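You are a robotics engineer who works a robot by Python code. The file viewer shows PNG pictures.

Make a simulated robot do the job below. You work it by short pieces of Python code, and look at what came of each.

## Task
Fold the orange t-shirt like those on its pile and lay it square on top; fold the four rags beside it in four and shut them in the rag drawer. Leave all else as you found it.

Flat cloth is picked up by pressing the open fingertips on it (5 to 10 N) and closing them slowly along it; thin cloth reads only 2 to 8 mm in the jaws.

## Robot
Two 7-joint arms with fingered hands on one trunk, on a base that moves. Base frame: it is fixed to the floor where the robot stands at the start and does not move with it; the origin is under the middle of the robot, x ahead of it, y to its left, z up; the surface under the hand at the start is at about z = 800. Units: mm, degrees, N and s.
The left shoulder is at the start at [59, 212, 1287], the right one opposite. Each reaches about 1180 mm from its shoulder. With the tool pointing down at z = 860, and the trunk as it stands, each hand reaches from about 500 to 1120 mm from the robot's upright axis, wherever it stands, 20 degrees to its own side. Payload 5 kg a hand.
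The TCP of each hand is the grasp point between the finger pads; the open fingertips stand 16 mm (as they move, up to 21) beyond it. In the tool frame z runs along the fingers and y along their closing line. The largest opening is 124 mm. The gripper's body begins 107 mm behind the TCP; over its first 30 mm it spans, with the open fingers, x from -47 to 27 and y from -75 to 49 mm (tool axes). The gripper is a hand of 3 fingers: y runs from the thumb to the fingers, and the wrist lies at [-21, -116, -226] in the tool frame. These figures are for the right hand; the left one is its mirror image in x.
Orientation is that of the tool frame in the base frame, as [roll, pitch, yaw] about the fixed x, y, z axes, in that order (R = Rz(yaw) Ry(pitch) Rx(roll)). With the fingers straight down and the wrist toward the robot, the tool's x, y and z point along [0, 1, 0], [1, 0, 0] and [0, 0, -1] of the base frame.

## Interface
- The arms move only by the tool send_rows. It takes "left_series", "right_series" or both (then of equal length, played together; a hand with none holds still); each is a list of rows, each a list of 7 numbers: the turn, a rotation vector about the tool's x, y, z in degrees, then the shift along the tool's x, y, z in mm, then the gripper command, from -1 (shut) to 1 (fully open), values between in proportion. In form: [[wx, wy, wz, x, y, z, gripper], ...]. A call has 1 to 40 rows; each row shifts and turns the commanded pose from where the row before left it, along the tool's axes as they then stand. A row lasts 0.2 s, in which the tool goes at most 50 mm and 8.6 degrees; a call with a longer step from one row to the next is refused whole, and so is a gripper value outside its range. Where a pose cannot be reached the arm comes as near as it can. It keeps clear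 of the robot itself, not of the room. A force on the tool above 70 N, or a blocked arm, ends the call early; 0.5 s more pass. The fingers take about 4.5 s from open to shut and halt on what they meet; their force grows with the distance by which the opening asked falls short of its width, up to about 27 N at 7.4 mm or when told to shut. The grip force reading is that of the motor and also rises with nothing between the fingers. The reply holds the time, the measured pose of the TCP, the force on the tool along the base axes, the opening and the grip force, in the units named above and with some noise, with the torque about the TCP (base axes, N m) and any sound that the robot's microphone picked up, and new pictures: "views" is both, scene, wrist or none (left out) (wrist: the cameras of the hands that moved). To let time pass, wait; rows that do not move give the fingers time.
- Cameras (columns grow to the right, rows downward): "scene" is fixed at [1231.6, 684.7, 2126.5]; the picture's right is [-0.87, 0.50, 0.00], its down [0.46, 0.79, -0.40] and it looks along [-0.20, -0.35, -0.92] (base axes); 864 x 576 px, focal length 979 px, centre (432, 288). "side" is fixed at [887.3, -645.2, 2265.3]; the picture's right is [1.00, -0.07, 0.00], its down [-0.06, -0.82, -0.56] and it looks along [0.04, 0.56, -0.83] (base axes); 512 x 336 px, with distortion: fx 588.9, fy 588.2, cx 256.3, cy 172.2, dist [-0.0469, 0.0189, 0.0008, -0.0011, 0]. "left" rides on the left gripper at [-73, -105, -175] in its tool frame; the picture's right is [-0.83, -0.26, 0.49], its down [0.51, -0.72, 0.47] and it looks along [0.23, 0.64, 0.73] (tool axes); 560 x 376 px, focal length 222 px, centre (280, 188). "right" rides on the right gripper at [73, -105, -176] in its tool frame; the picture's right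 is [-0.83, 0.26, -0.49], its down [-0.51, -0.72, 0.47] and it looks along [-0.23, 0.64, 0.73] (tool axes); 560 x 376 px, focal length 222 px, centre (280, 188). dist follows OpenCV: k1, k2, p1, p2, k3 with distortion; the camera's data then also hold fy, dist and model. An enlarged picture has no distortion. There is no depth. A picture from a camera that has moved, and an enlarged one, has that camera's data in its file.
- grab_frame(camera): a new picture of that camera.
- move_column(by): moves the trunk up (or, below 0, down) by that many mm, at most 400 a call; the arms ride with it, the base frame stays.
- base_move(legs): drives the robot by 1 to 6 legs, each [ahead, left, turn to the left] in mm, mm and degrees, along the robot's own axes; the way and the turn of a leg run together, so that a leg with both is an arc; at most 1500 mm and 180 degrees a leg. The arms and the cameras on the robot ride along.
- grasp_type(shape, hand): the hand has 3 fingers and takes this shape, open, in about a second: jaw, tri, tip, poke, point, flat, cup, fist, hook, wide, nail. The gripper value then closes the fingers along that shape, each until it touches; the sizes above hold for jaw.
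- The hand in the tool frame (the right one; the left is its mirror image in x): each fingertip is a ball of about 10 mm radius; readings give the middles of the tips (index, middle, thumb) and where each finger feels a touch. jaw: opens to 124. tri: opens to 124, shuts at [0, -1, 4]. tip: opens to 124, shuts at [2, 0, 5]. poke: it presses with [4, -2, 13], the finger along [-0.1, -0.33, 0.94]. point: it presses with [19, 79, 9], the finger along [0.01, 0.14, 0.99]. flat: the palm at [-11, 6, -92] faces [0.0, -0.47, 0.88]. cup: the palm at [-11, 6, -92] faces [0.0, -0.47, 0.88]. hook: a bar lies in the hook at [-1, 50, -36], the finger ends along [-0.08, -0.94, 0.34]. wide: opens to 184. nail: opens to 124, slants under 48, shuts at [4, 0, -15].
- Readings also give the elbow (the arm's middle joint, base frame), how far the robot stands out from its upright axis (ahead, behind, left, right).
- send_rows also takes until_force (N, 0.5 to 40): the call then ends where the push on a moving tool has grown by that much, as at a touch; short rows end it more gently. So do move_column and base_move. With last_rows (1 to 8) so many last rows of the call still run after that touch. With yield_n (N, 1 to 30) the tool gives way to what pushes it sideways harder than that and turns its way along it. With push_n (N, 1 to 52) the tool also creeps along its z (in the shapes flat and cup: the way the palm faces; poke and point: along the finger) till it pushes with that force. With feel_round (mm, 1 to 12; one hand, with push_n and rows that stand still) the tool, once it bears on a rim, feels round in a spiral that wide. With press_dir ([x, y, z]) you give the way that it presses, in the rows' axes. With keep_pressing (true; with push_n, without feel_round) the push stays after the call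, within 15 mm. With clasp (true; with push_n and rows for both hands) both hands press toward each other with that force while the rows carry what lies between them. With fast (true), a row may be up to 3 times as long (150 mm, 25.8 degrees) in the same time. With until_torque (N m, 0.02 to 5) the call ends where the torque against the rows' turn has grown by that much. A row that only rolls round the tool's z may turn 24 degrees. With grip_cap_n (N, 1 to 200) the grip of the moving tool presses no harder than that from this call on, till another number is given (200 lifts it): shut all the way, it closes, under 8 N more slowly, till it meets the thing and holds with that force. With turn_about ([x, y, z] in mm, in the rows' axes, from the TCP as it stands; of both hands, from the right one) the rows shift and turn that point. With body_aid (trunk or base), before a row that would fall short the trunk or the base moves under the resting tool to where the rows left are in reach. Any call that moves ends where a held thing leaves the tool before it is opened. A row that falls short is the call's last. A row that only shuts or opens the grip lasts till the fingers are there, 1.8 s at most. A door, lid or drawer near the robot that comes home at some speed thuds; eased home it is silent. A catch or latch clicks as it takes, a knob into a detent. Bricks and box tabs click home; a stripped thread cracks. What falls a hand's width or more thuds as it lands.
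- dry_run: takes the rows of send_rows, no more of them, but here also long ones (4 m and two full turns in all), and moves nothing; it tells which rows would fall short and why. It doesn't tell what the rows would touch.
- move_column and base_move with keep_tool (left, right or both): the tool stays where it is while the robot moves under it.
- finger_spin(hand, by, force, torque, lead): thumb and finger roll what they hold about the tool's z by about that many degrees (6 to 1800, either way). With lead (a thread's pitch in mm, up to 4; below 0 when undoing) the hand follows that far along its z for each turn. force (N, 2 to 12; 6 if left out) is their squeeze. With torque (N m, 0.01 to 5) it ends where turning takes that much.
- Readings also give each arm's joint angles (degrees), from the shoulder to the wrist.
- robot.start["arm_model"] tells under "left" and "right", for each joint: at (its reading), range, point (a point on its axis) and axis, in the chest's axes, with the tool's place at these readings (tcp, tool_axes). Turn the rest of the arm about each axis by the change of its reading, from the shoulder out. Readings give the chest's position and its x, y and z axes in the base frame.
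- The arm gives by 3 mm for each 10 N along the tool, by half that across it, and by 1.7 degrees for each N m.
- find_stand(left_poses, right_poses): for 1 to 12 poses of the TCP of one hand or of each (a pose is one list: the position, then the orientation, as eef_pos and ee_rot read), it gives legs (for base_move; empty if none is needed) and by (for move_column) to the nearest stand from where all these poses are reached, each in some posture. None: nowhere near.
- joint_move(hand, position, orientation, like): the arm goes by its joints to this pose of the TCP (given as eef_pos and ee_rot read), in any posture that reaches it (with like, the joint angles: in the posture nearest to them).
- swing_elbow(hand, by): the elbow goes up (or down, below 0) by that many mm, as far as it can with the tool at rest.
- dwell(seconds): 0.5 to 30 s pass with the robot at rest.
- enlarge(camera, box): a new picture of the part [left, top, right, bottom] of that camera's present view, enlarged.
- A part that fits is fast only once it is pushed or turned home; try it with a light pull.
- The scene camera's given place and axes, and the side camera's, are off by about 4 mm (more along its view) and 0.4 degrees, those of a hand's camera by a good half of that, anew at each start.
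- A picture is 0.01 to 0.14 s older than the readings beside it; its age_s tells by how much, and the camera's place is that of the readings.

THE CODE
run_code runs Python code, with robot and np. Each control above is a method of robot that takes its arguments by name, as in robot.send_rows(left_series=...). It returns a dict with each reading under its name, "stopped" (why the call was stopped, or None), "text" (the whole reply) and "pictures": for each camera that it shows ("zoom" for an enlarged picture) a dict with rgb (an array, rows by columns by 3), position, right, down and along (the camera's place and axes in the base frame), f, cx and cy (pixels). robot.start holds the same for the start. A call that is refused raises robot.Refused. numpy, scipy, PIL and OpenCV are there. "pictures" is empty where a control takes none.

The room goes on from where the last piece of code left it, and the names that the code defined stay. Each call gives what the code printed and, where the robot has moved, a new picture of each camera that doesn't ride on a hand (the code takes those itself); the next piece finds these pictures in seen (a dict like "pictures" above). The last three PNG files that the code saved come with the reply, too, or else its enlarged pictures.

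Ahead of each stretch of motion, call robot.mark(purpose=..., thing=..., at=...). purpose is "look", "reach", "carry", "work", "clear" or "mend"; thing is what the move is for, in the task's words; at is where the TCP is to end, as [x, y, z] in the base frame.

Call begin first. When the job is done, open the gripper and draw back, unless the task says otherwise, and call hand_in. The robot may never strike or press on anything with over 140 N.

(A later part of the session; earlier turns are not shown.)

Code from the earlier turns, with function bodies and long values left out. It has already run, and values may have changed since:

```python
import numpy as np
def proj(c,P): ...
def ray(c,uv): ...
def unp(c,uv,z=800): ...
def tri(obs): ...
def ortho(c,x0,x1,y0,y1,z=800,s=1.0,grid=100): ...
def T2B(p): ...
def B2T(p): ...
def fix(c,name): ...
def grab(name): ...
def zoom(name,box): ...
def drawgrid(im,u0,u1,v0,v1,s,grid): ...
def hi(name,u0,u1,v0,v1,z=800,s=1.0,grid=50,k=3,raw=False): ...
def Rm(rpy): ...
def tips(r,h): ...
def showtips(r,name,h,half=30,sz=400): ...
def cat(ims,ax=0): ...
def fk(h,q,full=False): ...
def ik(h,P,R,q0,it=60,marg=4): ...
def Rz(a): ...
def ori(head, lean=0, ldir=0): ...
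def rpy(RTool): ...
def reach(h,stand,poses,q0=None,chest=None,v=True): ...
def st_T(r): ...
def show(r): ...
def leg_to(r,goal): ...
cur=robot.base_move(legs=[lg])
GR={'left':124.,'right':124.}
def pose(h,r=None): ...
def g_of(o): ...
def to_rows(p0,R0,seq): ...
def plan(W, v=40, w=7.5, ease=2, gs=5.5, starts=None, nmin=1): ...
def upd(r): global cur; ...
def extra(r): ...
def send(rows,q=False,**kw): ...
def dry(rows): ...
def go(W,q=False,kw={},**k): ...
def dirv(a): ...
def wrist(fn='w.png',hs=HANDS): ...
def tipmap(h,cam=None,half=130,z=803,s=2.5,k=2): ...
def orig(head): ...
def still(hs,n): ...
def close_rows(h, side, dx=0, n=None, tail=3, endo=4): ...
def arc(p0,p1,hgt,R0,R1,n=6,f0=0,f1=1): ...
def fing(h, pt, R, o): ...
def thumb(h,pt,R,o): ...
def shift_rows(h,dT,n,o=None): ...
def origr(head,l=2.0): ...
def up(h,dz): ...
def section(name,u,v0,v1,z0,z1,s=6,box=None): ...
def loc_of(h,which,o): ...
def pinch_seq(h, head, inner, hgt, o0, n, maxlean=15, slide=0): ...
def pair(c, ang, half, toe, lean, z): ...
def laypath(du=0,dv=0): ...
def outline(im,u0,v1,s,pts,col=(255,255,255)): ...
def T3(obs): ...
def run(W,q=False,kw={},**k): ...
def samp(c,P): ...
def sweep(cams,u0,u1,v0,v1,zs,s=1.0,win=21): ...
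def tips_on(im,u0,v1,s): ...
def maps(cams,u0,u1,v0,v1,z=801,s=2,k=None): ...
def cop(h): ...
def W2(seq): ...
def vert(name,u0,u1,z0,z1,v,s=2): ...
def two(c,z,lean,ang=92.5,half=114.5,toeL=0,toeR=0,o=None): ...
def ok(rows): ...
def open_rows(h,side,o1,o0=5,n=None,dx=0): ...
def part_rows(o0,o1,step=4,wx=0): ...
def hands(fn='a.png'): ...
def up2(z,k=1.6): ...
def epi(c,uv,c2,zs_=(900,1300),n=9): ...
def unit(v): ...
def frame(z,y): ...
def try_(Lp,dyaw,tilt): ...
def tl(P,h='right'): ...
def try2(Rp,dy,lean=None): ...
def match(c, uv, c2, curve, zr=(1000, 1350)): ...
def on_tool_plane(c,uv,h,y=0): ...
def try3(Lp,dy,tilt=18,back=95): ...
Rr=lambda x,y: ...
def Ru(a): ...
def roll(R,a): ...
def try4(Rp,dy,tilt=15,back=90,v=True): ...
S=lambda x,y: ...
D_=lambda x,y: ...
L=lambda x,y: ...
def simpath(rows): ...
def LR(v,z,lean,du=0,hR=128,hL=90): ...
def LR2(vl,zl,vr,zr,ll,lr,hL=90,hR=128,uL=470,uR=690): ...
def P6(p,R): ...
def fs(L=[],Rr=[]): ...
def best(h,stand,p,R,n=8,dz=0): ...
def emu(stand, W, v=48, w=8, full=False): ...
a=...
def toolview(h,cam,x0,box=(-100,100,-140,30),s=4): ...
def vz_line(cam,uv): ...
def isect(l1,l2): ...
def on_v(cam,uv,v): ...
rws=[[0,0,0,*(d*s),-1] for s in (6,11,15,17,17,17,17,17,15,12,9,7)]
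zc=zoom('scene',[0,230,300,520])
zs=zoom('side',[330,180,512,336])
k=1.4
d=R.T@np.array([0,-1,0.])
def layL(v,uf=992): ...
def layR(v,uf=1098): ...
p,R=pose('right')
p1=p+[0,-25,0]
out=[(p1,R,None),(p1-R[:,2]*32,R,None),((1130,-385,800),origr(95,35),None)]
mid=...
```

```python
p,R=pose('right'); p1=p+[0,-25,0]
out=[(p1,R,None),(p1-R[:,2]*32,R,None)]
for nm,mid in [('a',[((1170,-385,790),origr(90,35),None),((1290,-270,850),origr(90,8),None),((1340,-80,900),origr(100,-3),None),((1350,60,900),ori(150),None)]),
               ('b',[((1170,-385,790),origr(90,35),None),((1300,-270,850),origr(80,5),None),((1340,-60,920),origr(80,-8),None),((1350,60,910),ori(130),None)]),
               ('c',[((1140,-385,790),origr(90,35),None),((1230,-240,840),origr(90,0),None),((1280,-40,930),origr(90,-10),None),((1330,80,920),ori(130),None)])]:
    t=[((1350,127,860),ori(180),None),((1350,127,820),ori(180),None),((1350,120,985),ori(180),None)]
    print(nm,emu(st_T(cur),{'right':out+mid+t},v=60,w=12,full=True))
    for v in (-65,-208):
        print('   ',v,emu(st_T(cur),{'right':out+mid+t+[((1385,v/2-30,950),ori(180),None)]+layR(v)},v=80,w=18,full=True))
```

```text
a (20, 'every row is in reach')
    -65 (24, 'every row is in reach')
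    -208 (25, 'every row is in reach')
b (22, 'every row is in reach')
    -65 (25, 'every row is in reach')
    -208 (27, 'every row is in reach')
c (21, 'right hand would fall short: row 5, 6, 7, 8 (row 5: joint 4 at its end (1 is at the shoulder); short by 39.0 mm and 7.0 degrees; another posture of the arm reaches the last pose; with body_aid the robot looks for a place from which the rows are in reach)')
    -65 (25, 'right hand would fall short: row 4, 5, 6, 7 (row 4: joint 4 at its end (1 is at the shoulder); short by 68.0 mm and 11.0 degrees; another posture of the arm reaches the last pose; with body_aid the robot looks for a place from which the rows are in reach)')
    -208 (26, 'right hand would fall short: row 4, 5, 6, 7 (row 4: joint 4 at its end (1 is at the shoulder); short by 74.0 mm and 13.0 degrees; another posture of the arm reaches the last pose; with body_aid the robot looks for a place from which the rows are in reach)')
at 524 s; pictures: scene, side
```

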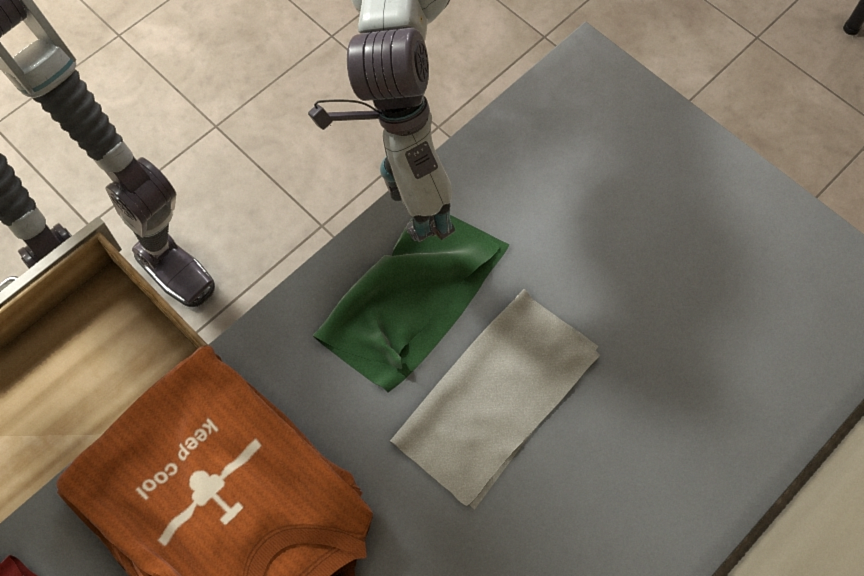

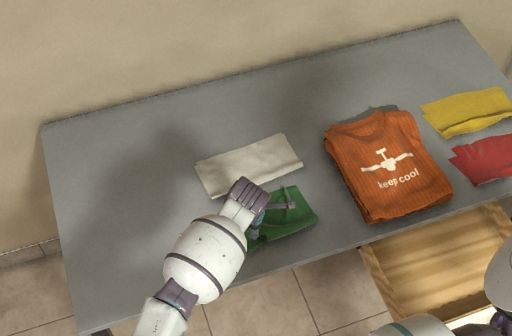

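```python
robot.mark(purpose='work',thing='rag drawer',at=list(T2B(p1).round()))
p,R=pose('right'); d=R.T@np.array([0,-1,0.])
r=send({'right':[[0,0,0,*(d*5),-1]]*5},until_force=9,yield_n=8,q=True); print(r['stopped'],pose('right')[0].round(1))
HANDLE_OPEN=pose('right')
robot.mark(purpose='clear',thing='rag drawer',at=list(T2B(pose('right')[0]-R[:,2]*32).round()))
send({'right':[[0,0,0,0,0,0,g_of(32)]]},q=True)
p,R=pose('right')
Wr=[(p-R[:,2]*34,R,32),((1165,-378,795),origr(90,36),36),((1290,-270,850),origr(90,8),46),((1340,-80,905),origr(100,-3),56),((1350,60,915),ori(150),62),((1350,122,880),ori(180),62)]
Wl=[((506,93,914),origr(80,-12),34),((512,100,912),origr(72,-10),38),((525,117,905),origr(55,-7),46),((542,137,892),origr(35,-3),54),((556,153,875),origr(17,-1),60),((562,160,858),ori(9),62)]
rows=plan({'left':Wl,'right':Wr},v=38,w=7); print(len(rows['left']),ok(rows)); assert ok(rows)[0]
robot.mark(purpose='reach',thing='green rag',at=list(T2B(np.array([562,160,858.])).round()))
send(rows)
hands('a.png')
cat([tipmap('left',half=190,s=2),tipmap('left','scene',half=190,s=2,k=3)],1).save('b.png')
```

```text
>> ['right_touch: [[7.7, 4.3, -4.6], [-15.2, 3.2, -3.9], [1.8, -5.5, -5.8]]', "right joints allow a turn about the tool's z of: [60.0, -160.0]", "stopped in row 5 (right hand): the force on the tool changed by as much as was asked; the commanded pose now lies on the row's line, as far along as the tool got"]
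stopped in row 5 (right hand): the force on the tool changed by as much as was asked; the commanded pose now lies on the row's line, as far along as the tool got [1081.  -343.2  716. ]
  >> ['left_mean force: [-0.04, 0.41, -0.69]', 'right_mean force: [0.23, -0.93, -2.48]', 'right_touch: [-, [-16.2, 47.8, 2.4], -]', "right joints allow a turn about the tool's z of: [60.0, -170.0]"]
28 (True, 'every row is in reach')
  >> ["left joints allow a turn about the tool's z of: [140.0, -200.0]", "right joints allow a turn about the tool's z of: [260.0, -360.0]"]
t=534.4 stopped: None stand [ 789.5 -549.    89.7] chest z 1293.0
  left [561.2 159.7 858.3] head 9 z [-0. -0. -1.] F [ 0.4  0.5 -0.1] open 60.7 gf 0.1 q [79, 53, -66, 92, 100, -62, -54] el [ 218. -216. 1123.]
  right [1348.1  119.1  884.1] head 180 z [-0. -0. -1.] F [ 0.6 -0.2 -0.4] open 59.6 gf 0.0 q [-48, 121, 30, 69, -19, 66, 64] el [1403. -230. 1344.]
at 534 s; pictures: scene, side, a.png, b.png
```

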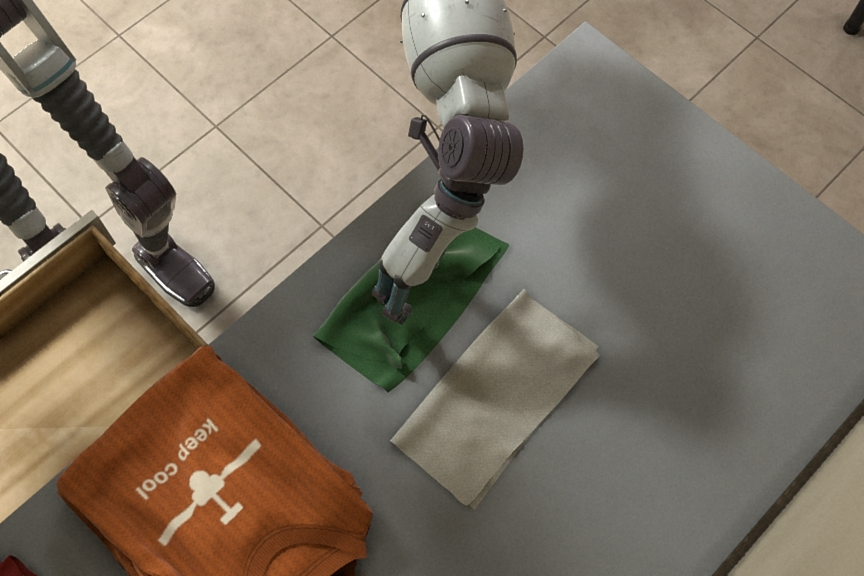

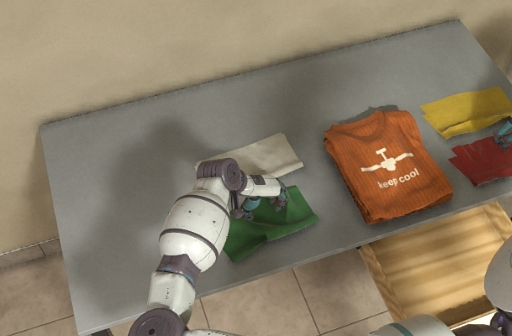

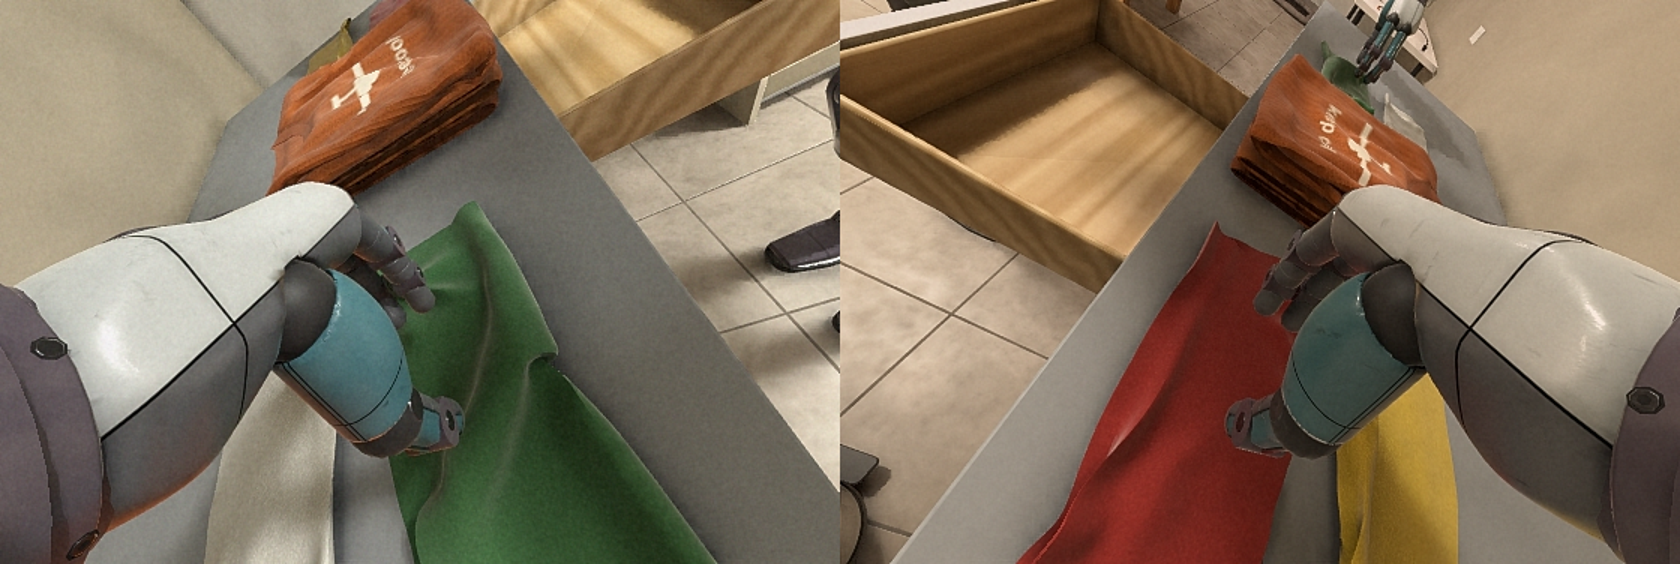

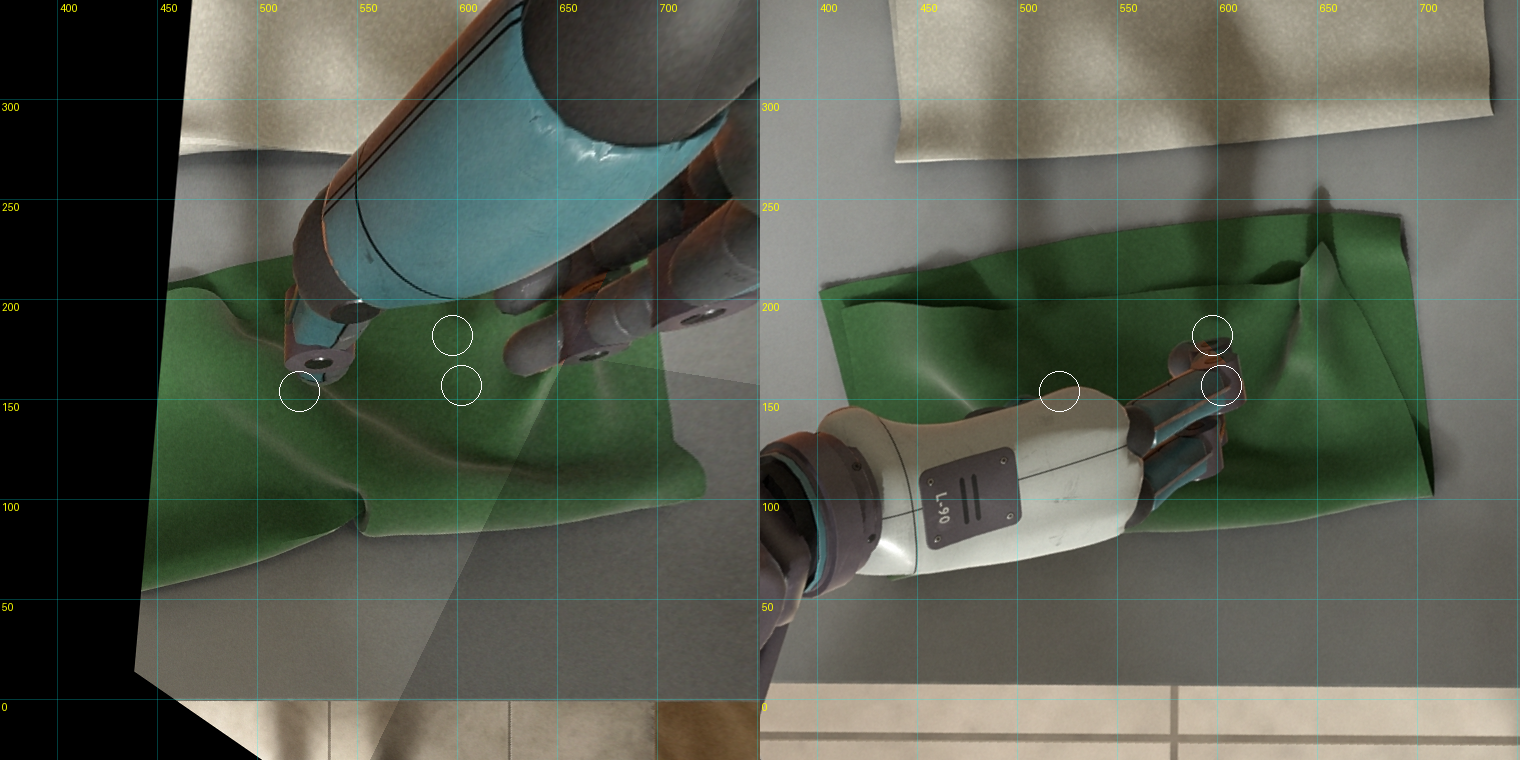

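```python
def midpinch(h,c,hd,o=62,side=-1,push=8,thing=''):
    robot.mark(purpose='reach',thing=thing,at=list(T2B(np.array([c[0],c[1],820.])).round()))
    send(plan({h:[((c[0],c[1],834),origr(hd,0.4),o),((c[0],c[1],822),origr(hd,0.4),o)]},v=14),q=True)
    send(still([h],3),push_n=push,q=True)
    print('pressed',pose(h)[0].round(1),np.round(cur[h+'_wrist_force'],1),cur.get(h+'_touch'))
    send(close_rows(h,side),push_n=push); GR[h]=0
midpinch('left',(562,156),9,thing='green rag')
a=cat([up2(zoom('left',[190,110,450,376]),1.5),up2(zoom('side',[205,170,330,270]),1.6)],1); a.save('a.png')
maps(['scene','left'],380,780,0,300,z=803,s=2).save('b.png')
```

```text
>> ["left joints allow a turn about the tool's z of: [140.0, -200.0]"]
  >> ['left_mean force: [-0.05, 0.45, 6.9]', 'left_touch: [-, -, [-5.0, -47.0, 16.5]]', 'right_mean force: [0.19, -0.29, -0.37]', "left joints allow a turn about the tool's z of: [140.0, -200.0]"]
pressed [562.6 156.4 820.7] [-0.6  1.2  9.9] [None, None, [-5.0, -47.0, 16.5]]
Traceback (most recent call last):
  File "code191", line 7, in <module>
    midpinch('left',(562,156),9,thing='green rag')
    ~~~~~~~~^^^^^^^^^^^^^^^^^^^^^^^^^^^^^^^^^^^^^^
  File "code191", line 6, in midpinch
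    send(close_rows(h,side),push_n=push); GR[h]=0
    ~~~~^^^^^^^^^^^^^^^^^^^^^^^^^^^^^^^^
  File "code11", line 49, in send
    n=len(next(iter(rows.values())))
                    ^^^^^^^^^^^
AttributeError: 'list' object has no attribute 'values'
at 537 s; pictures: scene, side
```

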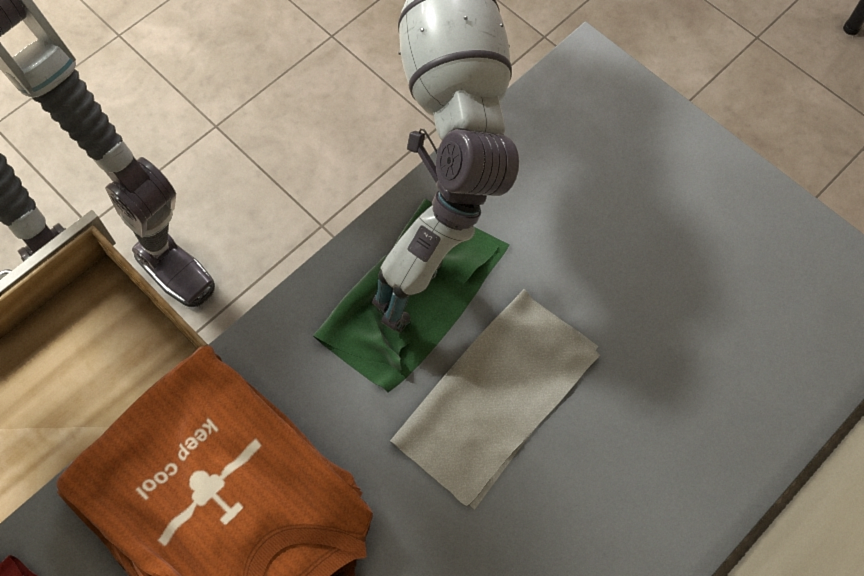

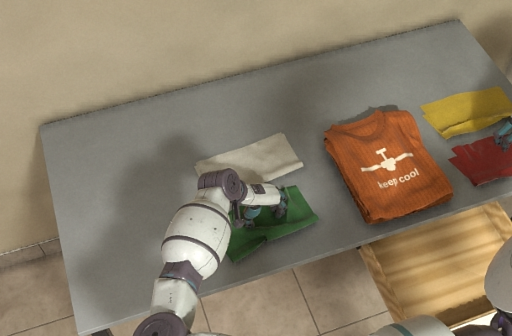

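```python
print(cop('left'),pose('left')[1][:,2].round(4),B2T(tips(cur,'left')).round(1))
def tilt_rows(h,deg,n=3):
    # deg>0 lowers the fingers against the thumb
    return {h:[[deg/n,0,0,0,0,0,g_of(GR[h])]]*n+[[0,0,0,0,0,0,g_of(GR[h])]]*2}
send(tilt_rows('left',1.2),push_n=8,q=True)
print(cop('left'),pose('left')[0].round(1),pose('left')[1][:,2].round(4),np.round(cur['left_wrist_force'],1),cur.get('left_touch'))
```

```text
3.3 [ 0.0132  0.0057 -0.9999] [[603.8 155.1 815.1]
 [600.3 177.3 816. ]
 [523.  150.2 815.8]]
  >> ['left_mean force: [-0.93, -0.3, 7.61]', 'right_mean force: [0.16, -0.3, -0.38]', "left joints allow a turn about the tool's z of: [140.0, -200.0]"]
26.7 [562.5 156.6 820.7] [ 0.0023  0.0074 -1.    ] [-0.9 -0.3  7.3] [None, None, [-5.0, -47.0, 16.5]]
at 539 s; pictures: scene, side
```

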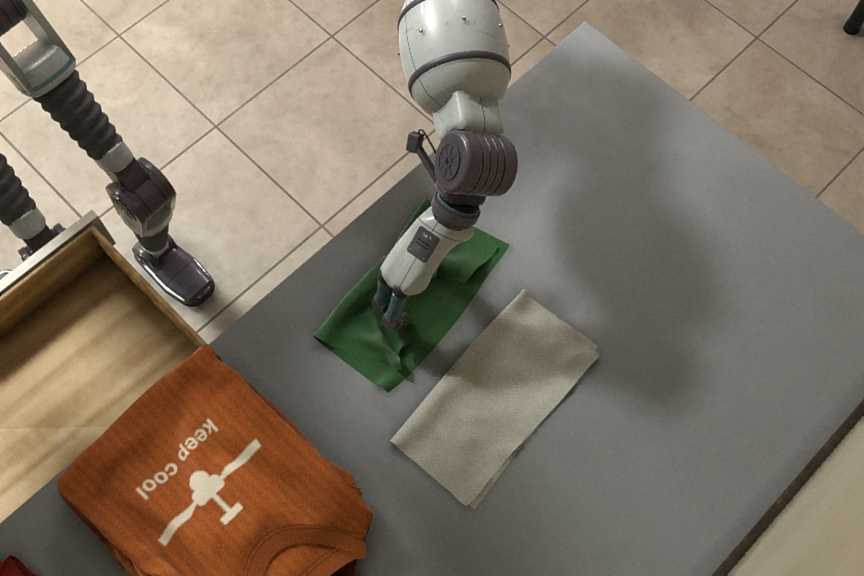

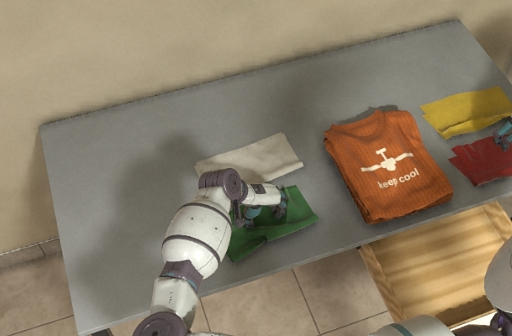

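```python
rws=close_rows('left',-1)
for i in range(2): rws[i][0]=-0.5
send({'left':rws},push_n=8); GR['left']=0
a=cat([up2(zoom('left',[190,110,450,376]),1.5),up2(zoom('side',[205,170,330,270]),1.6)],1); a.save('a.png')
maps(['scene','left'],380,780,0,300,z=803,s=2).save('b.png')
```

```text
>> ['left_mean force: [1.43, 1.75, 9.24]', 'right_mean force: [0.21, -0.34, -0.46]', "left joints allow a turn about the tool's z of: [130.0, -200.0]"]
t=542.5 stopped: None stand [ 789.5 -548.9   89.7] chest z 1292.2
  left [535.2 152.4 819.9] head 9 z [ 0.01  0.01 -1.  ] F [1.5 2.  8.7] open 8.6 gf 26.9 q [76, 54, -66, 90, 101, -60, -59] el [ 210. -233. 1112.]
  right [1348.4  118.8  884.3] head 180 z [-0. -0. -1.] F [ 0.1 -0.3 -0.4] open 59.6 gf 0.0 q [-47, 121, 30, 69, -19, 66, 64] el [1403. -231. 1344.]
at 543 s; pictures: scene, side, a.png, b.png
```

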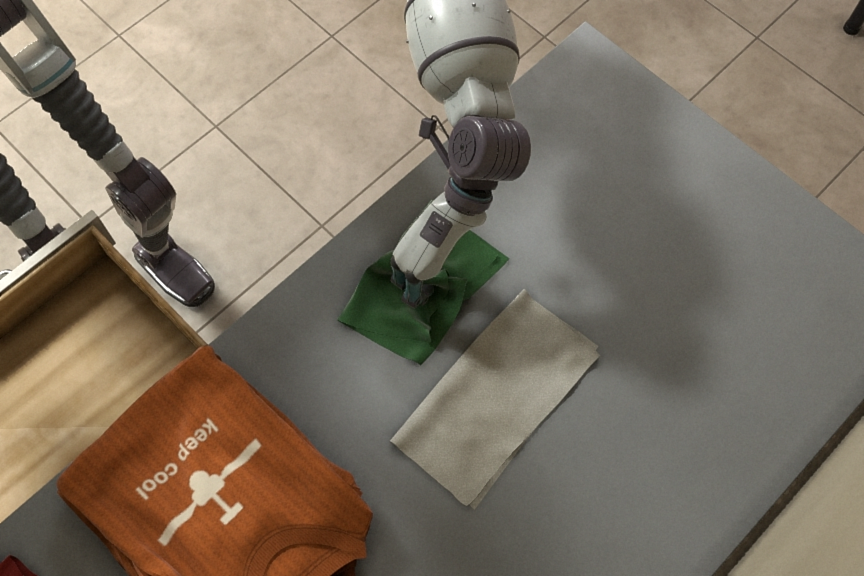

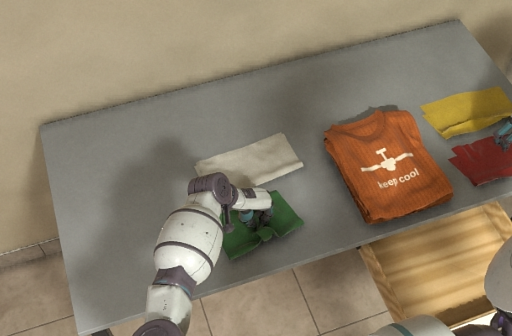

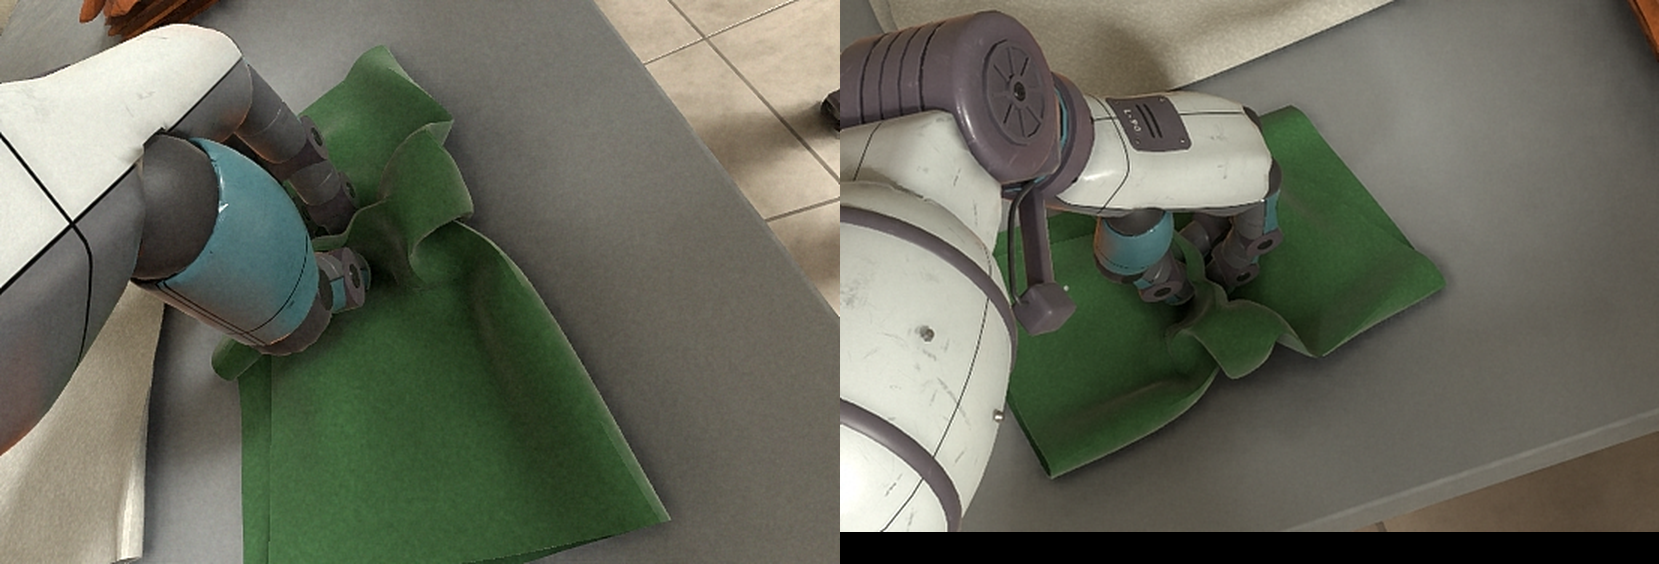

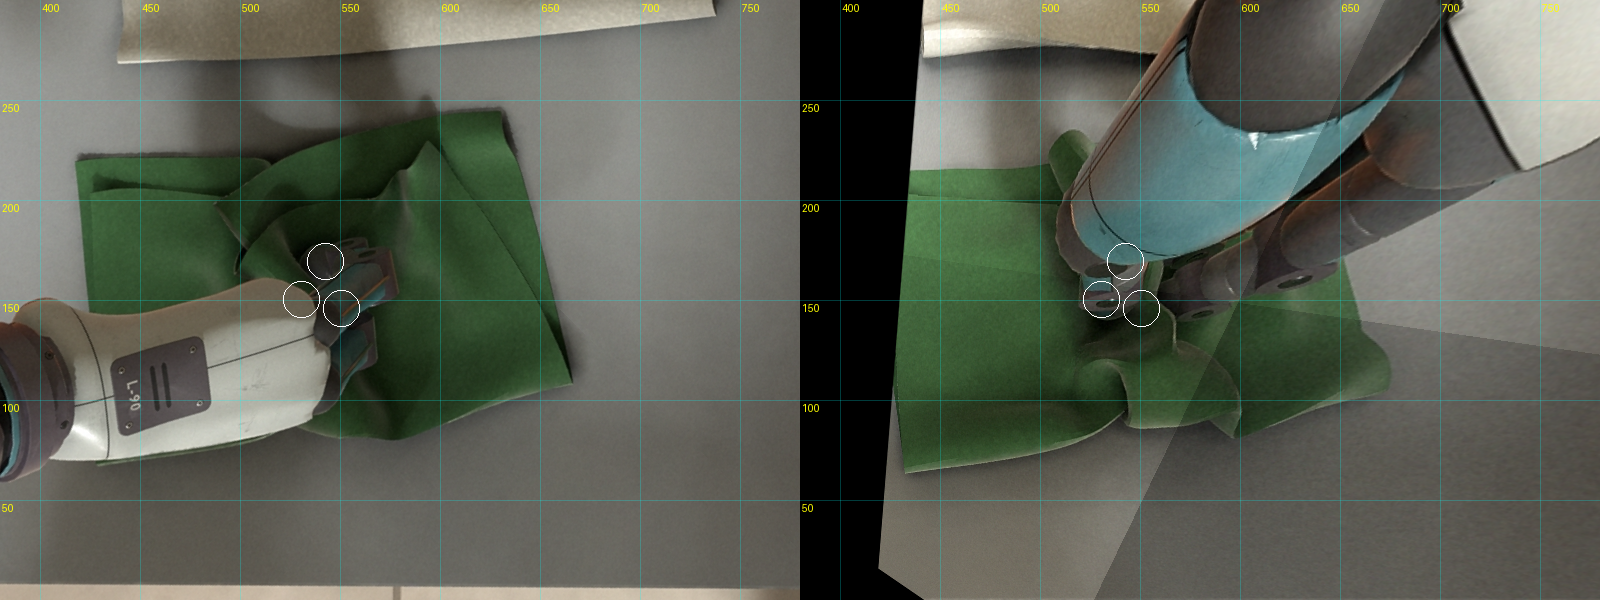

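```python
robot.mark(purpose='work',thing='green rag',at=list(T2B(np.array([560,130,985.])).round()))
p,R=pose('left')
rows=plan({'left':[((p[0],p[1],850),ori(9),None),((p[0]+3,p[1]-3,925),ori(8),None),((560,130,985),ori(4),None)]},v=16,w=4); print(len(rows['left']),ok(rows))
send(rows)
a=cat([up2(zoom('left',[160,110,480,376]),1.5),up2(zoom('side',[195,140,330,260]),1.6)],1); a.save('a.png')
up2(zoom('scene',[310,190,520,360]),1.2).save('b.png')
```

```text
13 (True, 'every row is in reach')
  >> ["left joints allow a turn about the tool's z of: [140.0, -190.0]"]
t=545.6 stopped: None stand [ 789.5 -548.9   89.7] chest z 1291.8
  left [559.7 129.4 979.8] head 4 z [-0.01 -0.01 -1.  ] F [-0.   0.3 -0.9] open 7.5 gf 26.6 q [86, 57, -62, 100, 104, -72, -50] el [ 198. -221. 1165.]
  right [1348.3  119.5  883.3] head 180 z [-0. -0. -1.] F [-0.  -0.1 -0.3] open 59.6 gf 0.0 q [-47, 121, 30, 69, -19, 66, 64] el [1403. -229. 1344.]
at 546 s; pictures: scene, side, a.png, b.png
```

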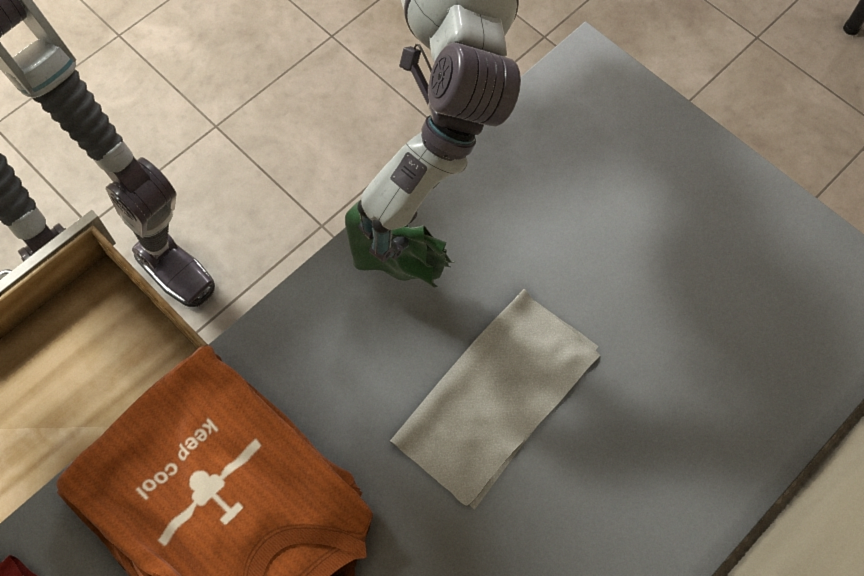

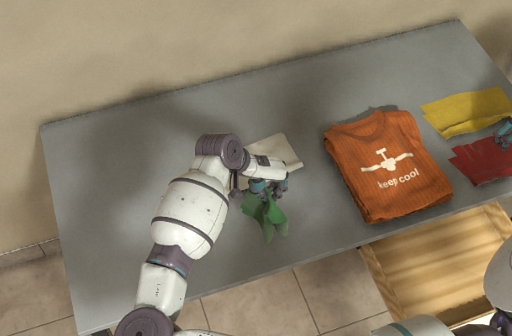

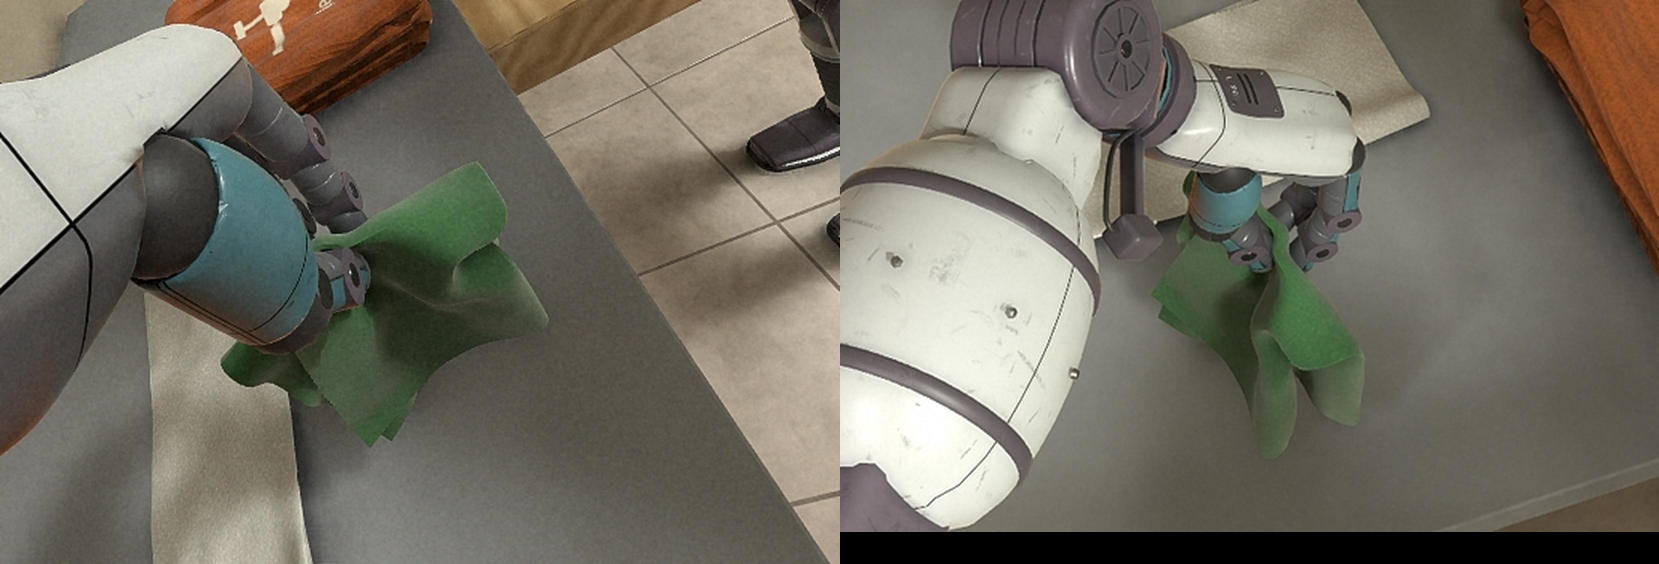

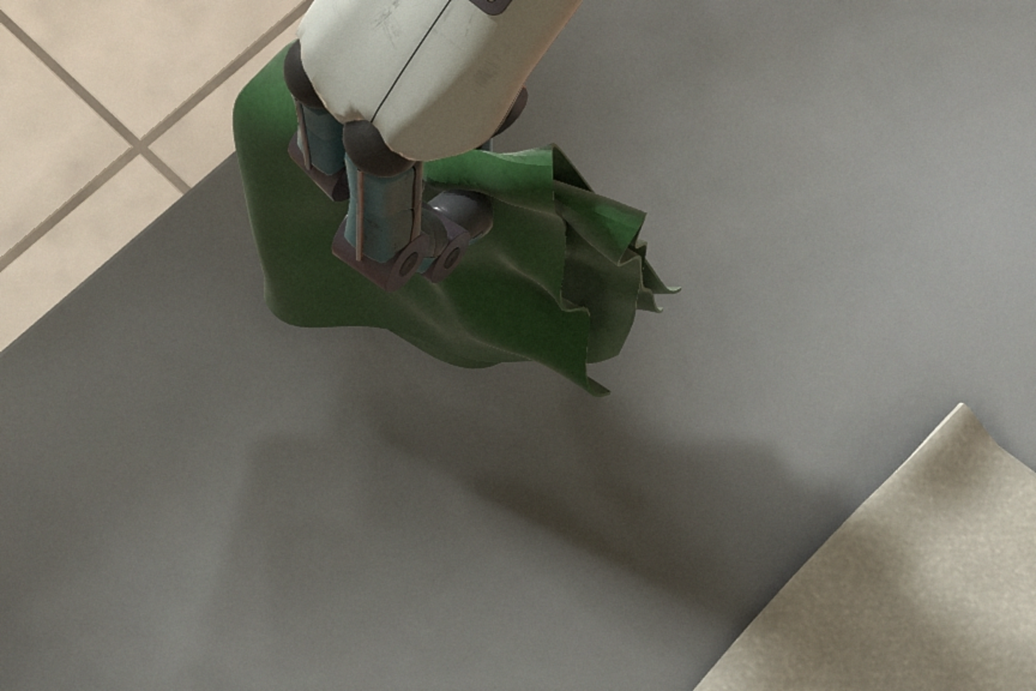

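```python
zl=zoom('left',[160,110,480,376]); zs=zoom('side',[195,140,330,260]); zc=zoom('scene',[310,190,520,360])
L_=lambda x,y:(zl,(x/1.5,y/1.5)); S_=lambda x,y:(zs,((x-840)/1.6,y/1.6)); C_=lambda x,y:(zc,(x/1.2,y/1.2))
print('near fold corner',T3([L_(490,175),S_(1345,362)]),T3([S_(1345,362),C_(245,85)]))
print('near hem thumb half',T3([L_(547,325),S_(1270,458)]))
print('near hem finger half',T3([S_(1355,425),C_(272,312)]))
print('far hem thumb outer',T3([L_(372,447),S_(1152,293)]),T3([S_(1152,293),C_(681,290)]))
print('far hem thumb inner',T3([L_(388,440),S_(1159,315)]),T3([S_(1159,315),C_(662,310)]))
print('far fold inner',T3([L_(222,362),C_(645,213)]))
print('far hem finger',T3([L_(315,405),C_(607,392)]))
```

```text
near fold corner (array([578.8,  50.6, 961.1]), array([1.7, 1.7])) (array([580.8,  55.9, 954.4]), array([1.2, 1.2]))
near hem thumb half (array([537.9,  61.8, 849. ]), array([2.2, 2.2]))
near hem finger half (array([599.4,  75.3, 832.4]), array([1.6, 1.6]))
far hem thumb outer (array([496.8, 157.3, 917.5]), array([0.8, 0.8])) (array([503.9, 185. , 871. ]), array([1.8, 1.8]))
far hem thumb inner (array([503.9, 167.7, 870.8]), array([0.6, 0.6])) (array([506.8, 179.7, 850.9]), array([1.4, 1.4]))
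far fold inner (array([533.9, 192. , 984.3]), array([3.8, 3.8]))
far hem finger (array([541.2, 201.5, 876.3]), array([9.8, 9.8]))
at 546 s; pictures: 1831_zoom.png, 1832_zoom.png, 1833_zoom.png
```

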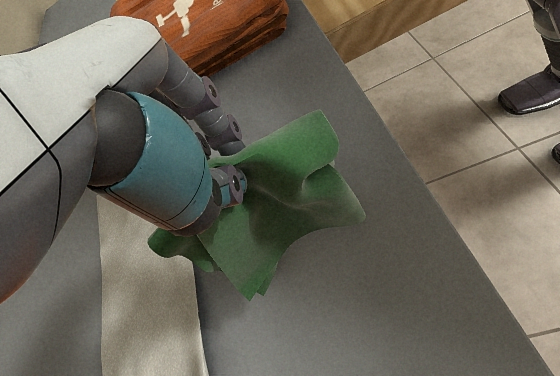

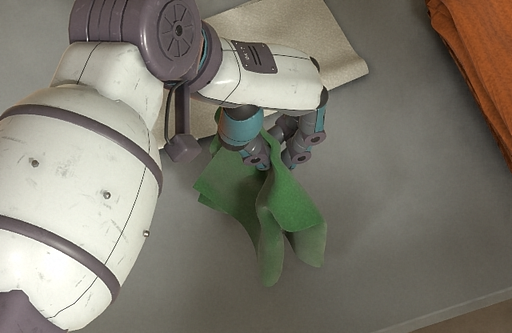

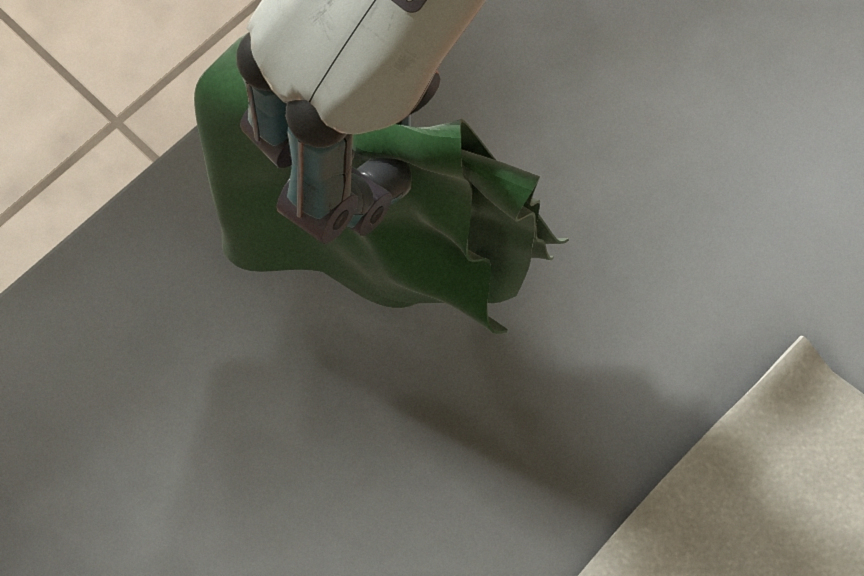

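```python
hd=-11
W={'left':[((635,-25,980),ori(-3),None),((700,-90,955),ori(-9),None),((745,-92,893),ori(hd),None),((782,-90,858),ori(hd),None),((852,-88,828),origr(hd,-6),None),((916,-84,778),origr(hd,-16),None),((966,-77,732),origr(hd,-27),None),((1002,-69,713),origr(hd,-33),None)]}
r1=plan({'left':W['left'][:5]},v=24,w=5); print(len(r1['left']),ok(r1),ok(plan(W,v=30,w=6)))
assert ok(r1)[0]
robot.mark(purpose='carry',thing='green rag',at=list(T2B(np.array([1002,-69,713.])).round()))
send(r1)
a=cat([up2(zoom('left',[160,110,480,376]),1.5),up2(zoom('side',[310,210,430,310]),1.6)],1); a.save('a.png')
up2(zoom('scene',[60,220,290,400]),1.2).save('b.png')
```

```text
22 (True, 'every row is in reach') (True, 'every row is in reach')
  >> ["left joints allow a turn about the tool's z of: [180.0, -170.0]"]
t=551.3 stopped: None stand [ 789.5 -549.    89.7] chest z 1292.1
  left [853.7 -87.8 828.8] head -11 z [-0.1   0.02 -0.99] F [-0.2  0.1 -0.6] open 7.5 gf 26.5 q [77, 35, -79, 120, 70, -65, -22] el [ 335. -148. 1047.]
  right [1348.3  119.3  883.4] head 180 z [-0. -0. -1.] F [ 0.2 -0.3 -0.6] open 59.6 gf 0.1 q [-47, 121, 30, 69, -19, 66, 64] el [1402. -229. 1344.]
at 552 s; pictures: scene, side, a.png, b.png
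```

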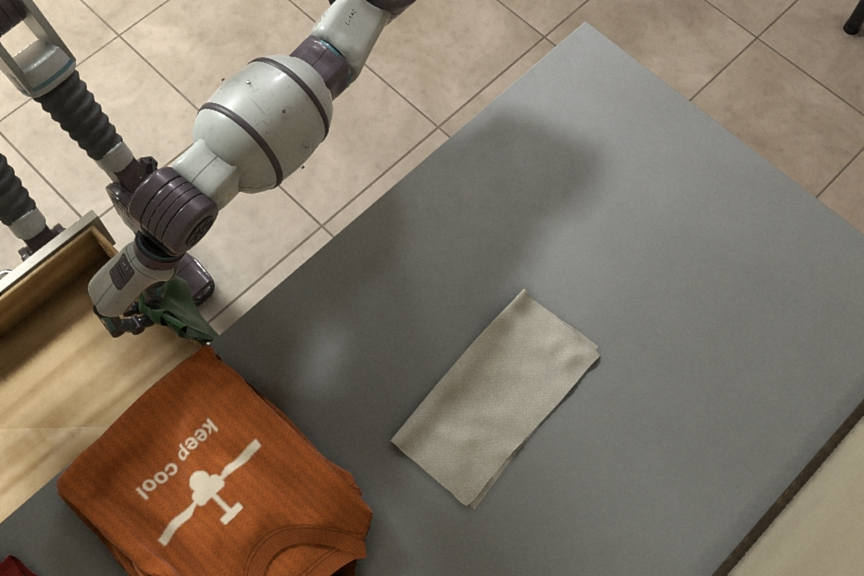

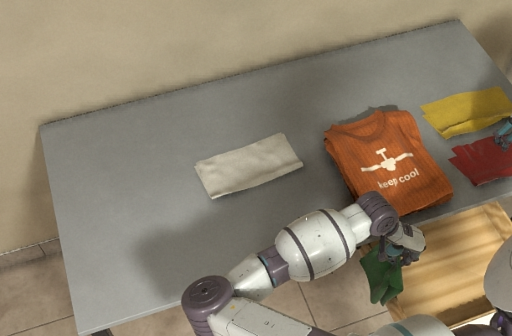

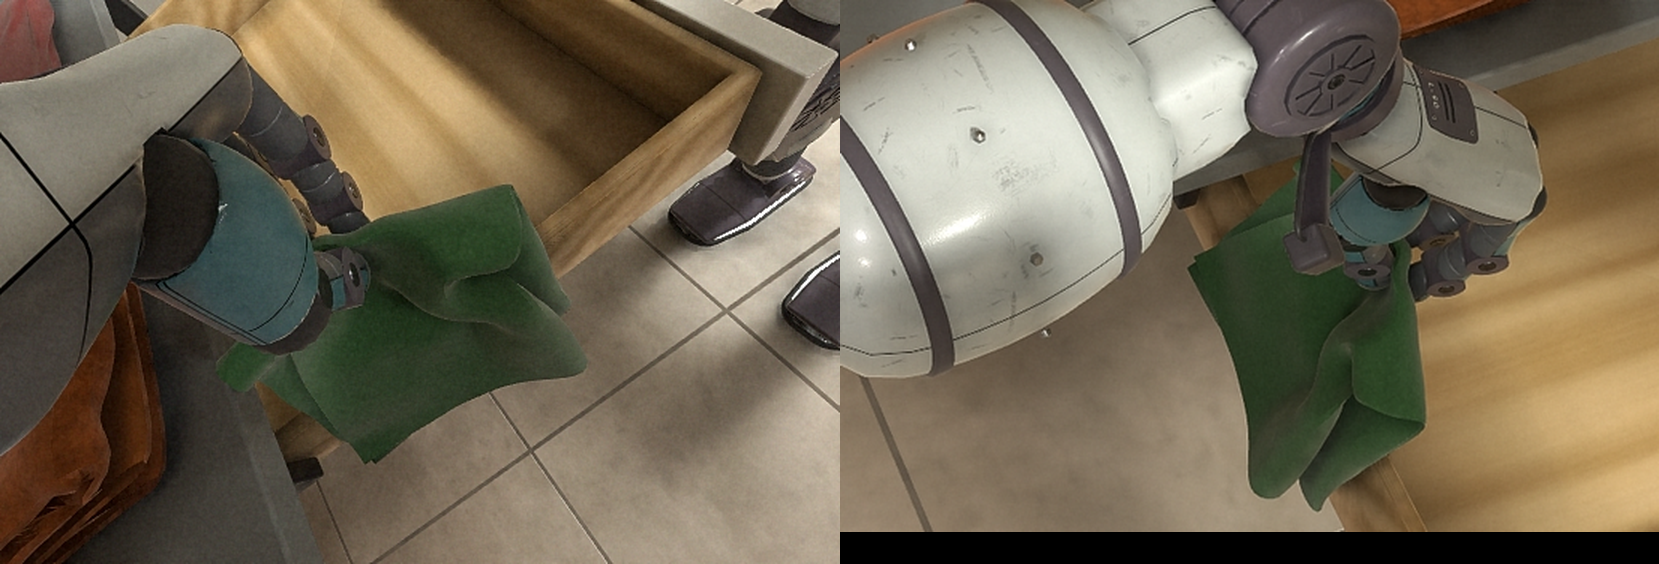

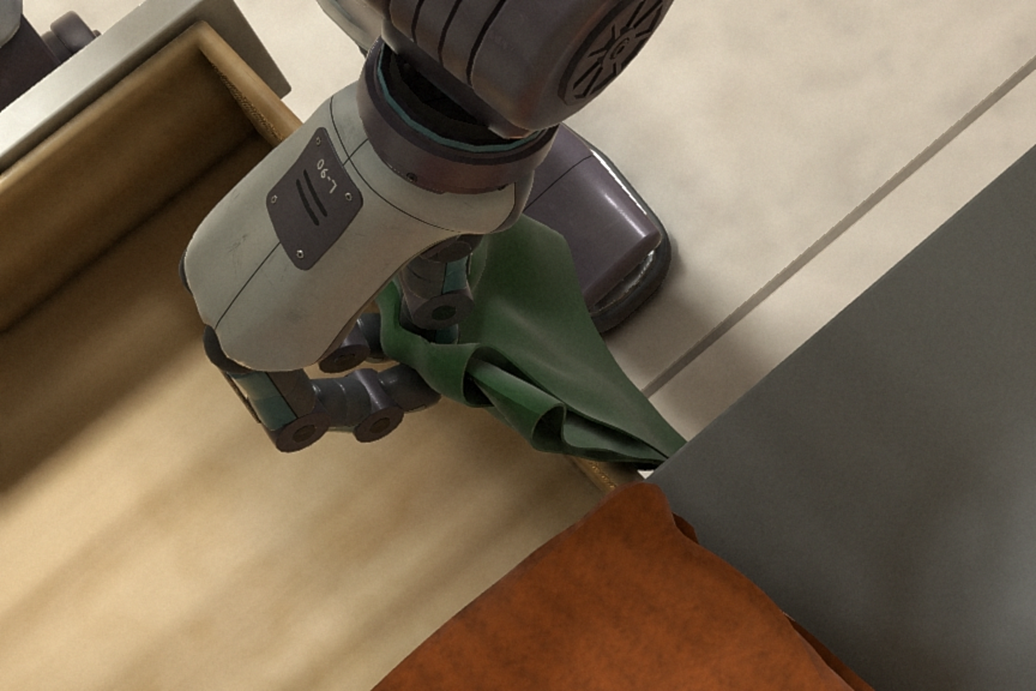

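```python
r2=plan({'left':W['left'][5:]},v=16,w=4); print(len(r2['left']),ok(r2)); assert ok(r2)[0]
send(r2)
a=cat([up2(zoom('left',[160,110,480,376]),1.5),up2(zoom('side',[345,205,465,305]),1.6)],1); a.save('a.png')
up2(zoom('scene',[0,250,240,430]),1.2).save('b.png')
```

```text
14 (True, 'every row is in reach')
  >> ["left joints allow a turn about the tool's z of: [100.0, -90.0]"]
t=557.1 stopped: None stand [ 789.5 -549.    89.7] chest z 1292.5
  left [1001.7  -68.3  713.9] head -11 z [-0.53  0.1  -0.84] F [-0.6  0.3 -1.2] open 7.0 gf 27.0 q [79, 3, -93, 90, 57, -82, -12] el [ 592.  -89. 1016.]
  right [1348.5  119.3  883.4] head 180 z [-0. -0. -1.] F [ 0.2 -0.1 -0.3] open 59.6 gf 0.0 q [-48, 122, 30, 69, -19, 66, 64] el [1402. -229. 1344.]
at 558 s; pictures: scene, side, a.png, b.png
```

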